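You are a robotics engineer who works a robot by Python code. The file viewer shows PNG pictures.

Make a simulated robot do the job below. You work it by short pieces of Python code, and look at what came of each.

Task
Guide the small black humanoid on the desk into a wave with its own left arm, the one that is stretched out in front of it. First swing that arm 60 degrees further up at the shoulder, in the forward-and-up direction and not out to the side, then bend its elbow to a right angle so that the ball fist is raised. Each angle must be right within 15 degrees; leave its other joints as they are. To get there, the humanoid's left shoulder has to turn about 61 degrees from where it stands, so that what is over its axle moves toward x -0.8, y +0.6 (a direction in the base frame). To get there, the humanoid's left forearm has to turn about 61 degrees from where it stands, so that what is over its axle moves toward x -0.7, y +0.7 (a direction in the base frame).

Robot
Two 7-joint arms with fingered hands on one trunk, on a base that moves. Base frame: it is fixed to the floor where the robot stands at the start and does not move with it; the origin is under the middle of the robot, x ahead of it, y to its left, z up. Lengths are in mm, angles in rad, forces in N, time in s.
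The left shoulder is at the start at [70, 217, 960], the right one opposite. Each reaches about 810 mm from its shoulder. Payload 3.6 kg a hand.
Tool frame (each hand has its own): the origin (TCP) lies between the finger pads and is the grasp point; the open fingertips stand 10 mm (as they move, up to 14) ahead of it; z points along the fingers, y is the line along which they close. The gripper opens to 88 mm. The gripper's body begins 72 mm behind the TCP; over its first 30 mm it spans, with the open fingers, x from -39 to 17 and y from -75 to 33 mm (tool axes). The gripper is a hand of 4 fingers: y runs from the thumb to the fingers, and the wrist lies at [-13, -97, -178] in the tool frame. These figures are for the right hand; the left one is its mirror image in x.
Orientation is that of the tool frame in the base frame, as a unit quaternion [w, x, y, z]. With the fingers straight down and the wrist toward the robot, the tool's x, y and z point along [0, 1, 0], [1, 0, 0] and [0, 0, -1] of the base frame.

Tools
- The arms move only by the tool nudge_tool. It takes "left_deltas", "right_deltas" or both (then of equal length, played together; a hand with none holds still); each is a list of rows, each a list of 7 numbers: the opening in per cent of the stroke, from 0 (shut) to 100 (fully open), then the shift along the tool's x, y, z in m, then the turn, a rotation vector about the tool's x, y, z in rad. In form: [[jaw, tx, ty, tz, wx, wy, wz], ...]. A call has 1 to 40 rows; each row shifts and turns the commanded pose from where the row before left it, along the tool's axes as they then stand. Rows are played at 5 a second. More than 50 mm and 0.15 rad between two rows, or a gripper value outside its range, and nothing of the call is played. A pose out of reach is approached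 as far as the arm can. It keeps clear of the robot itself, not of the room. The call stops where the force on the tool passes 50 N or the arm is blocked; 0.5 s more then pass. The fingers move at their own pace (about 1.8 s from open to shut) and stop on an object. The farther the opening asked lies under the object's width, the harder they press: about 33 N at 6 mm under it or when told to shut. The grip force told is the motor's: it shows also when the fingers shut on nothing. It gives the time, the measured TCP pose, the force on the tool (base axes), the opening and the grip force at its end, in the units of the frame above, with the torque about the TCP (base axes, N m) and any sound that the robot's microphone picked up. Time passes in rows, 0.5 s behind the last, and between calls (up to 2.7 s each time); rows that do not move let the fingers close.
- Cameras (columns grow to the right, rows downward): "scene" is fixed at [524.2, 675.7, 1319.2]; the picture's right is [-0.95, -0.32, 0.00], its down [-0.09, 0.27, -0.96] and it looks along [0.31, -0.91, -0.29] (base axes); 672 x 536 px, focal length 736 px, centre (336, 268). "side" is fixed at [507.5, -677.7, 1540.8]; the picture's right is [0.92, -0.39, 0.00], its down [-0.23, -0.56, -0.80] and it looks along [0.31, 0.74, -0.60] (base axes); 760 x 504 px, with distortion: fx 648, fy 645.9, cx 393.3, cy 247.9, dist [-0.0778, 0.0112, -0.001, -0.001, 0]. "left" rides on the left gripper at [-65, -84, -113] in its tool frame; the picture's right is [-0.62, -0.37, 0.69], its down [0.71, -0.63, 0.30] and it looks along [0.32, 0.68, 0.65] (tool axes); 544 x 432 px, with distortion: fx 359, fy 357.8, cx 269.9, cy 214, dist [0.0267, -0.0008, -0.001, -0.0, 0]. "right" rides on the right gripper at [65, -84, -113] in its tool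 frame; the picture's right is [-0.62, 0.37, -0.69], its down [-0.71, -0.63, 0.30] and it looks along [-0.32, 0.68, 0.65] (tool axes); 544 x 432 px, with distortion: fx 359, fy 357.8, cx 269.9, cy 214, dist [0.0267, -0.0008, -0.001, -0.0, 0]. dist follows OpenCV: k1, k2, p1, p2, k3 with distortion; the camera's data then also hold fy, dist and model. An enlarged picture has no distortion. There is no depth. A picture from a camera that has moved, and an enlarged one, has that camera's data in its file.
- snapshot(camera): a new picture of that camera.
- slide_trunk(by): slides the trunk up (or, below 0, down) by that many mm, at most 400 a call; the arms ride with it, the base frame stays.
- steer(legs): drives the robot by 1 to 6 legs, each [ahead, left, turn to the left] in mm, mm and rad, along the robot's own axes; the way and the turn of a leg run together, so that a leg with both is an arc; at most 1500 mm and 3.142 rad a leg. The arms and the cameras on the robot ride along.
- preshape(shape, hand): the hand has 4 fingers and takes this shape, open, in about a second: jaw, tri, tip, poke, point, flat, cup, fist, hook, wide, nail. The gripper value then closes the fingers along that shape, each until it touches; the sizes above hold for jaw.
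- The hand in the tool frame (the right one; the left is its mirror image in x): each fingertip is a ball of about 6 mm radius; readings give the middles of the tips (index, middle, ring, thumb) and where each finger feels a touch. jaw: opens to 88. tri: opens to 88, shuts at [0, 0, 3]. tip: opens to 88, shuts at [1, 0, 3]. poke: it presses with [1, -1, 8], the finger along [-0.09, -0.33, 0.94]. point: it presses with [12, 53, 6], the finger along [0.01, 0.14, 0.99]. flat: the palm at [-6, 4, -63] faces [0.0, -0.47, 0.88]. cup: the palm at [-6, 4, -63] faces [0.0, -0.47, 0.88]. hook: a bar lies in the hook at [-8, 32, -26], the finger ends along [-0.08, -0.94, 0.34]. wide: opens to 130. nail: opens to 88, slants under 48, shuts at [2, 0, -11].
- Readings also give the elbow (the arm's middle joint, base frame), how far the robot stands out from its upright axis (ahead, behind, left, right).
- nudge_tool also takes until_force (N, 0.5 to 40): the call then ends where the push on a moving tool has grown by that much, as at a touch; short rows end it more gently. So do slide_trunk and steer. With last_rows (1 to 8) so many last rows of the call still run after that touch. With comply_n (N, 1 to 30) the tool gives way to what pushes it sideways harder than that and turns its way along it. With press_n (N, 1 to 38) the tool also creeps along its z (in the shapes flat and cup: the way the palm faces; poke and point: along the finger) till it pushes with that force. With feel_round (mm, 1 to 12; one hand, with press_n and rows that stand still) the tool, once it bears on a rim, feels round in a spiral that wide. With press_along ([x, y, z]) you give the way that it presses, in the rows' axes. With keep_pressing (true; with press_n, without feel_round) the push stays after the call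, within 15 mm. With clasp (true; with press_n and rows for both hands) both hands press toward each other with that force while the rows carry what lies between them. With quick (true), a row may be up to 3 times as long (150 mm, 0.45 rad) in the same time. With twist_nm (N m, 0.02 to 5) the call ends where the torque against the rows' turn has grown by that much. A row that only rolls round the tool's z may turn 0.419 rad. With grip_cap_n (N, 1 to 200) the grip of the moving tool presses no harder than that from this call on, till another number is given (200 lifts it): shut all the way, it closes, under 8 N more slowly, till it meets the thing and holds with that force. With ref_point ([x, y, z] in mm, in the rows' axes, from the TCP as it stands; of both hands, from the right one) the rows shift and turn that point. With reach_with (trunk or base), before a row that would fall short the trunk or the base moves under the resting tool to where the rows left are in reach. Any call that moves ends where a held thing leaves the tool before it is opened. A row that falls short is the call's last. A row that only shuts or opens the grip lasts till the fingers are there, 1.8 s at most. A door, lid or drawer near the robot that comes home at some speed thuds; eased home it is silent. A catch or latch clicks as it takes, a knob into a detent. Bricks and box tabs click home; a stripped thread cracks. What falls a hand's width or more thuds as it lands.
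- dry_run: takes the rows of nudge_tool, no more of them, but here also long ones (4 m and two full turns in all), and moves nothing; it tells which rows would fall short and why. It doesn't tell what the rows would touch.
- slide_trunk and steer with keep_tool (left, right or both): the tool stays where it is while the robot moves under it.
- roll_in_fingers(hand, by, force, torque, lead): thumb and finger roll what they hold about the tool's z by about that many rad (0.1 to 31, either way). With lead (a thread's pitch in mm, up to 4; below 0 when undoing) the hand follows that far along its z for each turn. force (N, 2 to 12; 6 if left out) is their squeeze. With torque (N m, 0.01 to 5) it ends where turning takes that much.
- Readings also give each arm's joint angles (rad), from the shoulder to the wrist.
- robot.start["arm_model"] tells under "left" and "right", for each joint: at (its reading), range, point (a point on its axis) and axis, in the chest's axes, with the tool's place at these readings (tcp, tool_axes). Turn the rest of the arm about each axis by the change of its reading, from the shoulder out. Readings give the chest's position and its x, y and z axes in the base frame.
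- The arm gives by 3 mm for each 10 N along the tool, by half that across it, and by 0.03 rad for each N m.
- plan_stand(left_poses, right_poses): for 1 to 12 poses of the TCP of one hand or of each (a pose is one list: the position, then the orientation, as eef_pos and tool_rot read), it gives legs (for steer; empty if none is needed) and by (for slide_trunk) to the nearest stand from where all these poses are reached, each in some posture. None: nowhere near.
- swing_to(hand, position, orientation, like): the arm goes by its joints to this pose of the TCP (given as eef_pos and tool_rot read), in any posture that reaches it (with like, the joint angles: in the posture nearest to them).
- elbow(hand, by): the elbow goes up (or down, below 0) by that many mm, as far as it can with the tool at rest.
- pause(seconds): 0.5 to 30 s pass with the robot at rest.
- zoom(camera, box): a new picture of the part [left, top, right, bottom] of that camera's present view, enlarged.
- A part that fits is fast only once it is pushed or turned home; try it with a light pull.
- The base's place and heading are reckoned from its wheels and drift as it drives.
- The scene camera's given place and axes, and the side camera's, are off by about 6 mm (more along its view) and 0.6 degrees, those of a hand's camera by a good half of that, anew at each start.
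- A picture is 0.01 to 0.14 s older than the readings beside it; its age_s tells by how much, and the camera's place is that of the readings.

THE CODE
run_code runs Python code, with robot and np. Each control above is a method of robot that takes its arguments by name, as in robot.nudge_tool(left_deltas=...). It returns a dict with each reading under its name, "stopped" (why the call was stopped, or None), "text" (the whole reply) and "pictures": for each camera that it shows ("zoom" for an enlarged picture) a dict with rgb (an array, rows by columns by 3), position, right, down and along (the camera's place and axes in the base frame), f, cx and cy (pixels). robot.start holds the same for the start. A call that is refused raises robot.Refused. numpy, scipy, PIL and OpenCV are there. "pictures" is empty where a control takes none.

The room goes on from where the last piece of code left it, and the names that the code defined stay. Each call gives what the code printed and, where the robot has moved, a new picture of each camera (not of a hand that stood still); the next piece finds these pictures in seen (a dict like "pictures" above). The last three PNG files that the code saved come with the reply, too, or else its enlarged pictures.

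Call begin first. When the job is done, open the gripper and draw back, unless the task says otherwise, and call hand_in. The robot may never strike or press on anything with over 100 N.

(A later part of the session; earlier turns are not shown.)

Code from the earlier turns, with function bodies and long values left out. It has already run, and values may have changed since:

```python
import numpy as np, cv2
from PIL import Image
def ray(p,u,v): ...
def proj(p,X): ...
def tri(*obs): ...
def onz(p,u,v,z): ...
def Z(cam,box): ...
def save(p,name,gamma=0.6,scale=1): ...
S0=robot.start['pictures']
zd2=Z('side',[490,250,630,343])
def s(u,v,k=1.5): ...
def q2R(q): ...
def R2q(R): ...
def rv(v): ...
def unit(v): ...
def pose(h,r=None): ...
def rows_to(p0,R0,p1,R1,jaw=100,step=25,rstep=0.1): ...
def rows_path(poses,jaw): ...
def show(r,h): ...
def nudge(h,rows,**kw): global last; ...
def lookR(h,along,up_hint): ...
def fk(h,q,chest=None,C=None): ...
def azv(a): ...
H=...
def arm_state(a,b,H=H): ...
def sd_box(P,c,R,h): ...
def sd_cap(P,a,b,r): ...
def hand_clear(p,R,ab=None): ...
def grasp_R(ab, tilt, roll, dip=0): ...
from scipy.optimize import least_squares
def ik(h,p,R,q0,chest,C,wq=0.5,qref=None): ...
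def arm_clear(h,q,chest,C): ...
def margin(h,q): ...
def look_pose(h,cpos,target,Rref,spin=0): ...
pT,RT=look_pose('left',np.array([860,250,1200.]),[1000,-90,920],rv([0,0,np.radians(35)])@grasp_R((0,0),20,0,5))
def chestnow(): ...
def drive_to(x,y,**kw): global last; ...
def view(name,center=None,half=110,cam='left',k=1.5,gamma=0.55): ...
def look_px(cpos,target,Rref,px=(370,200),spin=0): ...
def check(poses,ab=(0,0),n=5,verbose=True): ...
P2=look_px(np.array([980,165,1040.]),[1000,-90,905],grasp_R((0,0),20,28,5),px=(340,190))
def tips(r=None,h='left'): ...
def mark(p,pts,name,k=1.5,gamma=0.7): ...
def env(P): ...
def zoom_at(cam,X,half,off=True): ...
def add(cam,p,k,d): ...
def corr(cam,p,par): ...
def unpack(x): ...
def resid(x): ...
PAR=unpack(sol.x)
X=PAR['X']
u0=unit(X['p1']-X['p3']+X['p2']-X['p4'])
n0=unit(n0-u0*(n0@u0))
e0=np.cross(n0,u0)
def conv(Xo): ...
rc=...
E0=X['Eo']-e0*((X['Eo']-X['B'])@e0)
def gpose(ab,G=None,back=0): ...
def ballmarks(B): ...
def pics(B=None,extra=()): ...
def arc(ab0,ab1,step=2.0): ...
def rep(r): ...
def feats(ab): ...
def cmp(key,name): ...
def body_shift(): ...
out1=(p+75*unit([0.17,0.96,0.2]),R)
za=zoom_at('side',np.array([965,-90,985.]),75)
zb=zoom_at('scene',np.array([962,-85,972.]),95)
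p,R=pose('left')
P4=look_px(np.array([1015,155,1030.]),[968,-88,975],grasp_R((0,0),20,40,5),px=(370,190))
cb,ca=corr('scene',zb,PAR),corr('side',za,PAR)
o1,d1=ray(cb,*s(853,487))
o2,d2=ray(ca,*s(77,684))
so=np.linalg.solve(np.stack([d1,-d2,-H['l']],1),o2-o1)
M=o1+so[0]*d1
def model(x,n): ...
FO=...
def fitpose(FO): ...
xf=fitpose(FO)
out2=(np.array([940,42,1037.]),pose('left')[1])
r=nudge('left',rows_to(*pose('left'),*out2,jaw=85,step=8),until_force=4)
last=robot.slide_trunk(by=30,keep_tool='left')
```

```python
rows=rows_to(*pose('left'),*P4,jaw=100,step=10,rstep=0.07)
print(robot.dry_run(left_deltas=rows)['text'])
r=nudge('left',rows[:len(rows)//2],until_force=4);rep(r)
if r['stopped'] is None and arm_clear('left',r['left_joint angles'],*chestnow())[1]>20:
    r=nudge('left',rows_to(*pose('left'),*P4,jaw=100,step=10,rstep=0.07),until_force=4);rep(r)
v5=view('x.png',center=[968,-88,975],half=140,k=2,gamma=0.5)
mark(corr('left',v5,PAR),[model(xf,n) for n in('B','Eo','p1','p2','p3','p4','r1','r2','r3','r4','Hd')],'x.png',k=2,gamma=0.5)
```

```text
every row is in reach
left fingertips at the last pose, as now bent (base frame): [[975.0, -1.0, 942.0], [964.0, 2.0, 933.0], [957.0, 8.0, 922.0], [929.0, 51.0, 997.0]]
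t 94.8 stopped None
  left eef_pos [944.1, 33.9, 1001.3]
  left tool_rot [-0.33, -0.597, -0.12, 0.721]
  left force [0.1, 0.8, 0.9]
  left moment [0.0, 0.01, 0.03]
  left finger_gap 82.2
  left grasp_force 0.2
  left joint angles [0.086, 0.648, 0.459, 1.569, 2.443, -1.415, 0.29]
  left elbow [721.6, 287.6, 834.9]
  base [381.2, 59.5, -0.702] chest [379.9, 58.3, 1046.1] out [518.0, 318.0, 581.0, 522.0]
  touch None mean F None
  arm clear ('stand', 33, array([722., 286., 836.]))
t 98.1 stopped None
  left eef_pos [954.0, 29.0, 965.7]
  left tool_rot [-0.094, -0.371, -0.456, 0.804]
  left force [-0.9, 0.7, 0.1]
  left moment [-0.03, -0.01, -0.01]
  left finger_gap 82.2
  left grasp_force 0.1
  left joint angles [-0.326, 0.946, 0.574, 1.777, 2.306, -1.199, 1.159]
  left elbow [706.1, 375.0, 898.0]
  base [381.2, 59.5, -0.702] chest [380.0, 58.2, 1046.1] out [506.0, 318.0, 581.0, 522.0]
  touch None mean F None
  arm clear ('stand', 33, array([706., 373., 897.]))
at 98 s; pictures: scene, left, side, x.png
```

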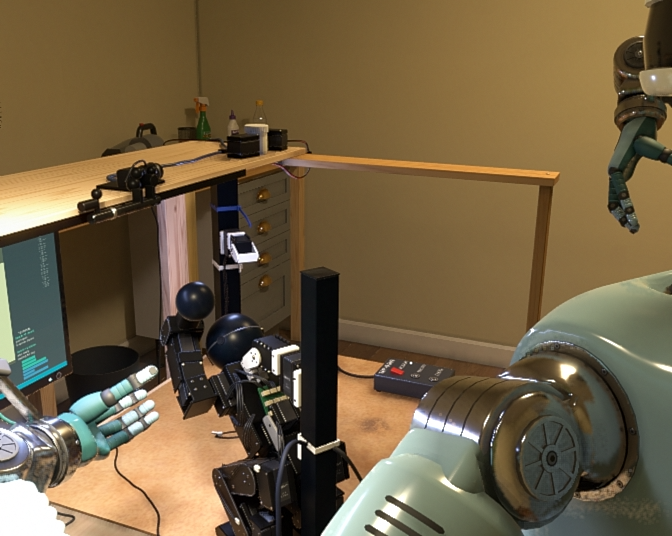

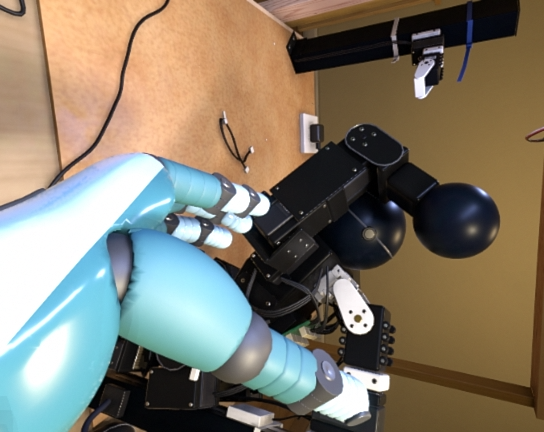

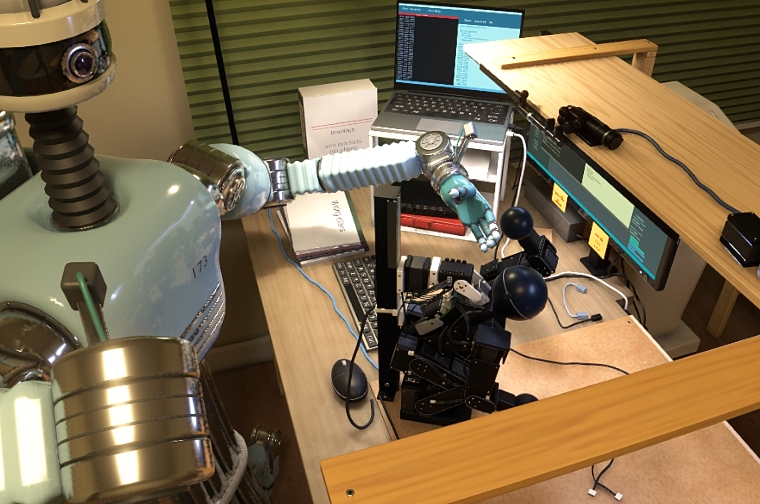

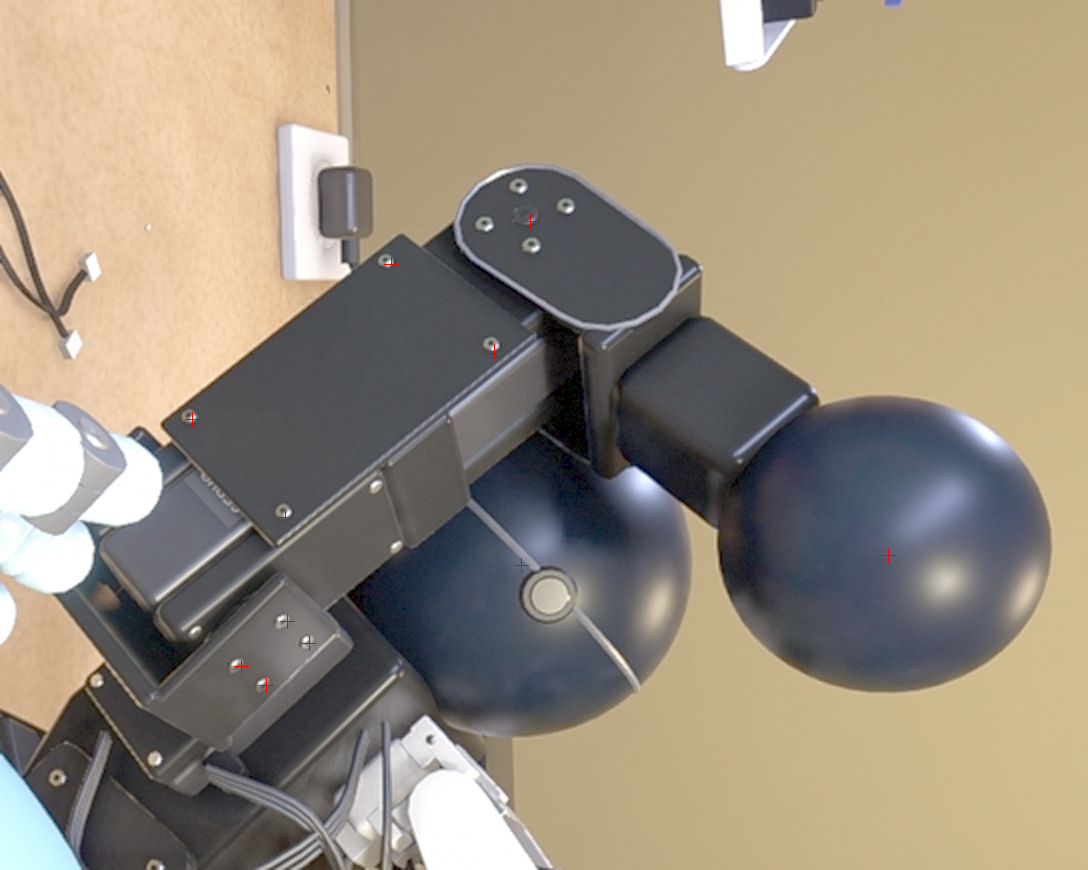

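```python
mid=(np.array([925,75,1010.]),P2[1])
fin=(np.array([880,175,1100.]),RT)
check([pose('left'),mid,fin],ab=(62,61),n=3)
rows=rows_to(*pose('left'),*mid,step=12,rstep=0.07)+rows_to(*mid,*fin,step=15,rstep=0.07)
d=robot.dry_run(left_deltas=rows)['text'];print(d)
if d.startswith('every row'):
    r=nudge('left',rows,until_force=4);rep(r)
last=robot.pause(seconds=15);print(last['left_mean force'],last['right_mean force'],last['left_finger_gap'])
za2=zoom_at('side',np.array([965,-90,985.]),75);zb2=zoom_at('scene',np.array([962,-85,972.]),95)
def rg(a,b,name,k=1.3):
    g0_=cv2.cvtColor(a,cv2.COLOR_RGB2GRAY)/255.;g1_=cv2.cvtColor(b,cv2.COLOR_RGB2GRAY)/255.
    Image.fromarray(cv2.resize((255*np.stack([g0_,g1_,g1_],-1)**0.55).astype(np.uint8),None,fx=k,fy=k,interpolation=cv2.INTER_CUBIC)).save(name)
print(body_shift())
rg(za['rgb'],za2['rgb'],'a.png')
rg(S0['side']['rgb'],robot.snapshot(camera='side')['pictures']['side']['rgb'],'b.png',1.5)
rg(S0['scene']['rgb'],robot.snapshot(camera='scene')['pictures']['scene']['rgb'],'c.png',1.5)
```

```text
[944.  44. 980.] stand 35 | err 0 [-0.45  0.9   0.75  1.91  2.21 -1.17  1.3 ] (0.61, 4) ('stand', 35, array([685., 386., 897.]))
[935.  60. 995.] shelf 42 | err 0 [-0.54  0.86  0.91  2.02  2.11 -1.17  1.44] (0.49, 4) ('stand', 44, array([666., 395., 897.]))
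[ 925.   75. 1010.] shelf 42 | err 0 [-0.61  0.82  1.06  2.12  2.03 -1.19  1.58] (0.39, 4) ('stand', 58, array([650., 402., 897.]))
[ 910.  108. 1040.] shelf 69 | err 0 [-0.68  0.69  1.27  2.28  1.96 -1.2   1.88] (0.23, 4) ('stand', 80, array([611., 405., 888.]))
[ 895.  142. 1070.] shelf 107 | err 0 [-0.73  0.6   1.49  2.4   1.92 -1.23  2.19] (0.11, 4) ('desk', 92, array([583., 407., 887.]))
[ 880.  175. 1100.] shelf 128 | err 0 [-0.78  0.58  1.73  2.47  1.9  -1.31  2.51] (0.04, 4) ('desk', 99, array([569., 413., 895.]))
every row is in reach
left fingertips at the last pose, as now bent (base frame): [[906.0, 175.0, 1060.0], [896.0, 168.0, 1053.0], [883.0, 165.0, 1047.0], [859.0, 176.0, 1146.0]]
t 107.0 stopped None
  left eef_pos [879.0, 174.7, 1100.5]
  left tool_rot [-0.31, 0.007, -0.63, 0.712]
  left force [-0.2, 0.1, 0.4]
  left moment [0.03, 0.05, 0.01]
  left finger_gap 82.2
  left grasp_force 0.1
  left joint angles [-0.86, 0.571, 1.765, 2.464, 1.955, -1.25, 2.482]
  left elbow [555.3, 421.7, 909.9]
  base [381.2, 59.5, -0.702] chest [380.5, 59.2, 1045.5] out [460.0, 318.0, 518.0, 522.0]
  touch None mean F None
  arm clear ('desk', 112, array([558., 421., 908.]))
[0.0, 0.01, -0.03] [-0.02, 0.01, -0.03] 82.2
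{'ankle': (-4.3, -0.4, 0.95), 'hip': (-3.2, -1.2, 0.92), 'relbow': (-3.9, 0.0, 0.85), 'rsh': (-0.8, 0.8, 0.83)}
at 122 s; pictures: scene, left, side, a.png, b.png, c.png
```

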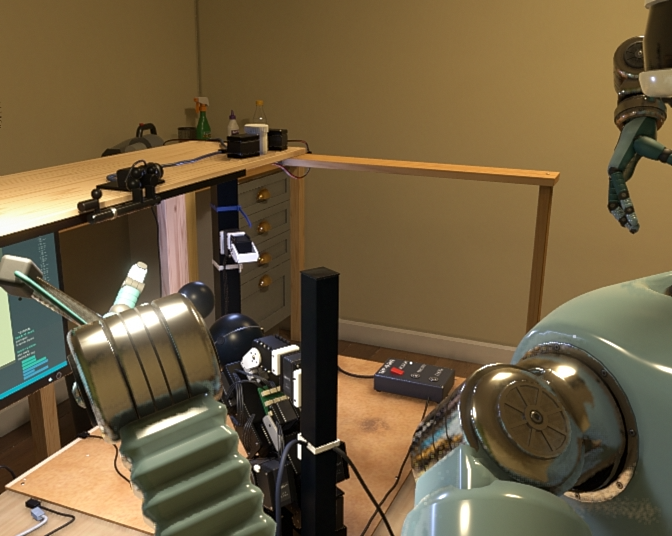

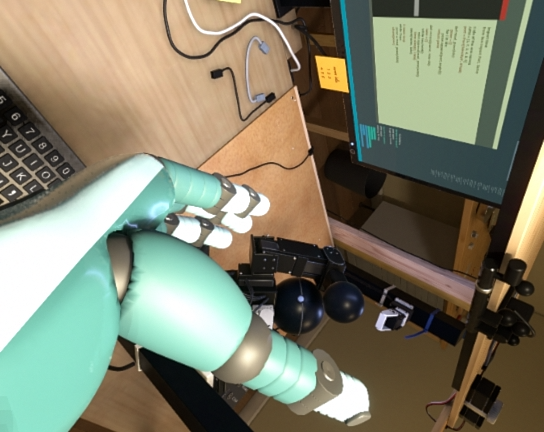

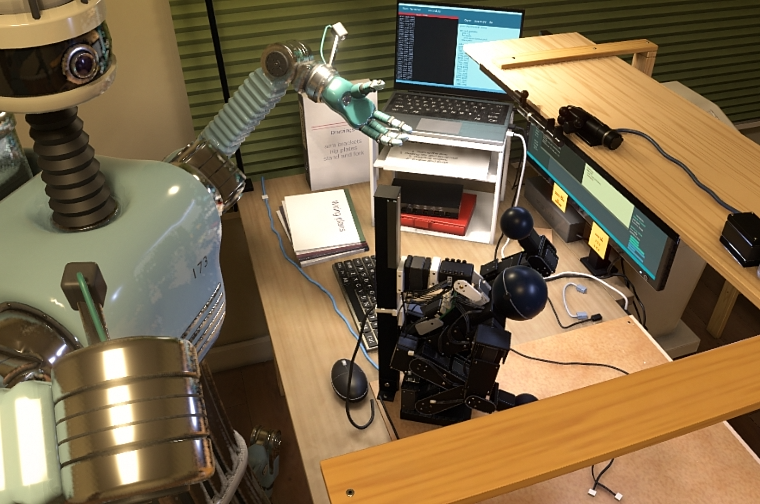

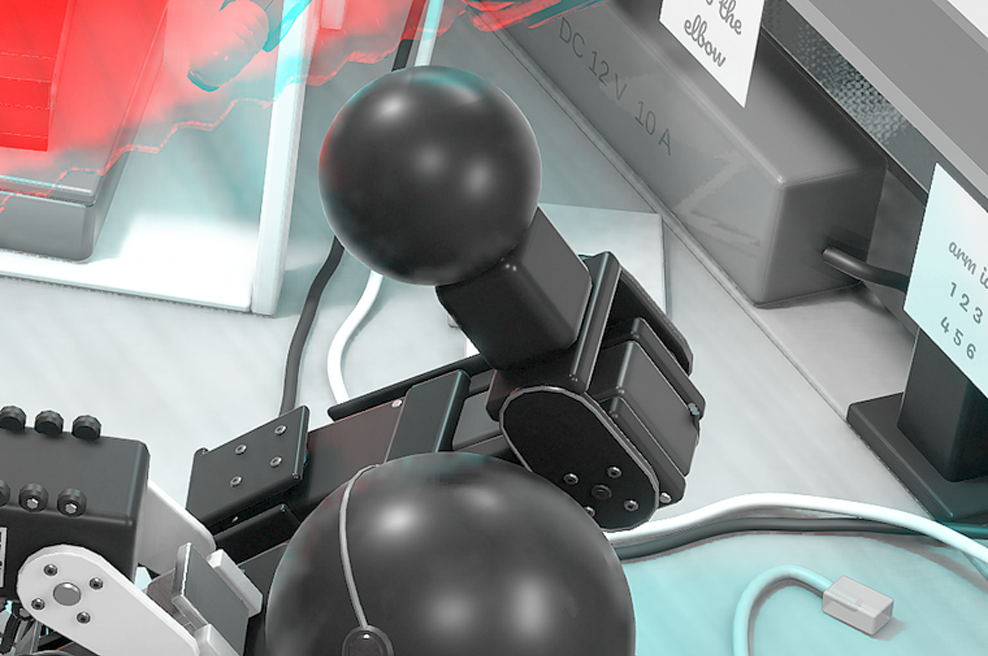

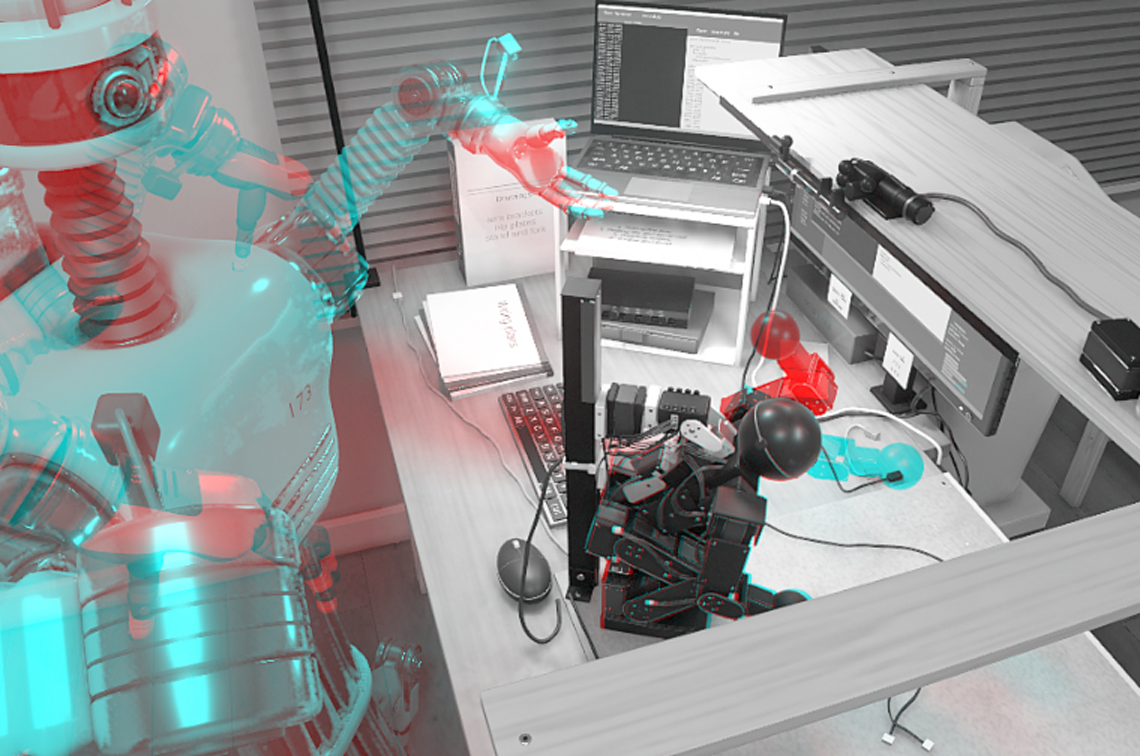

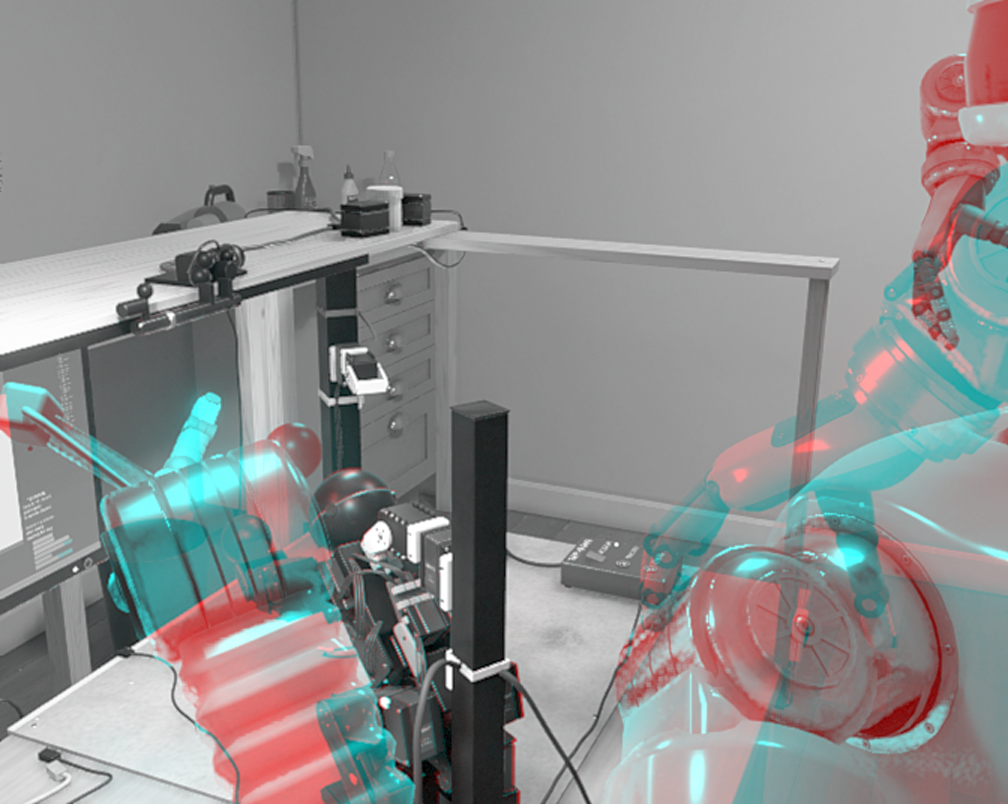

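Request:
hand_in()

```text
Handed in.
```

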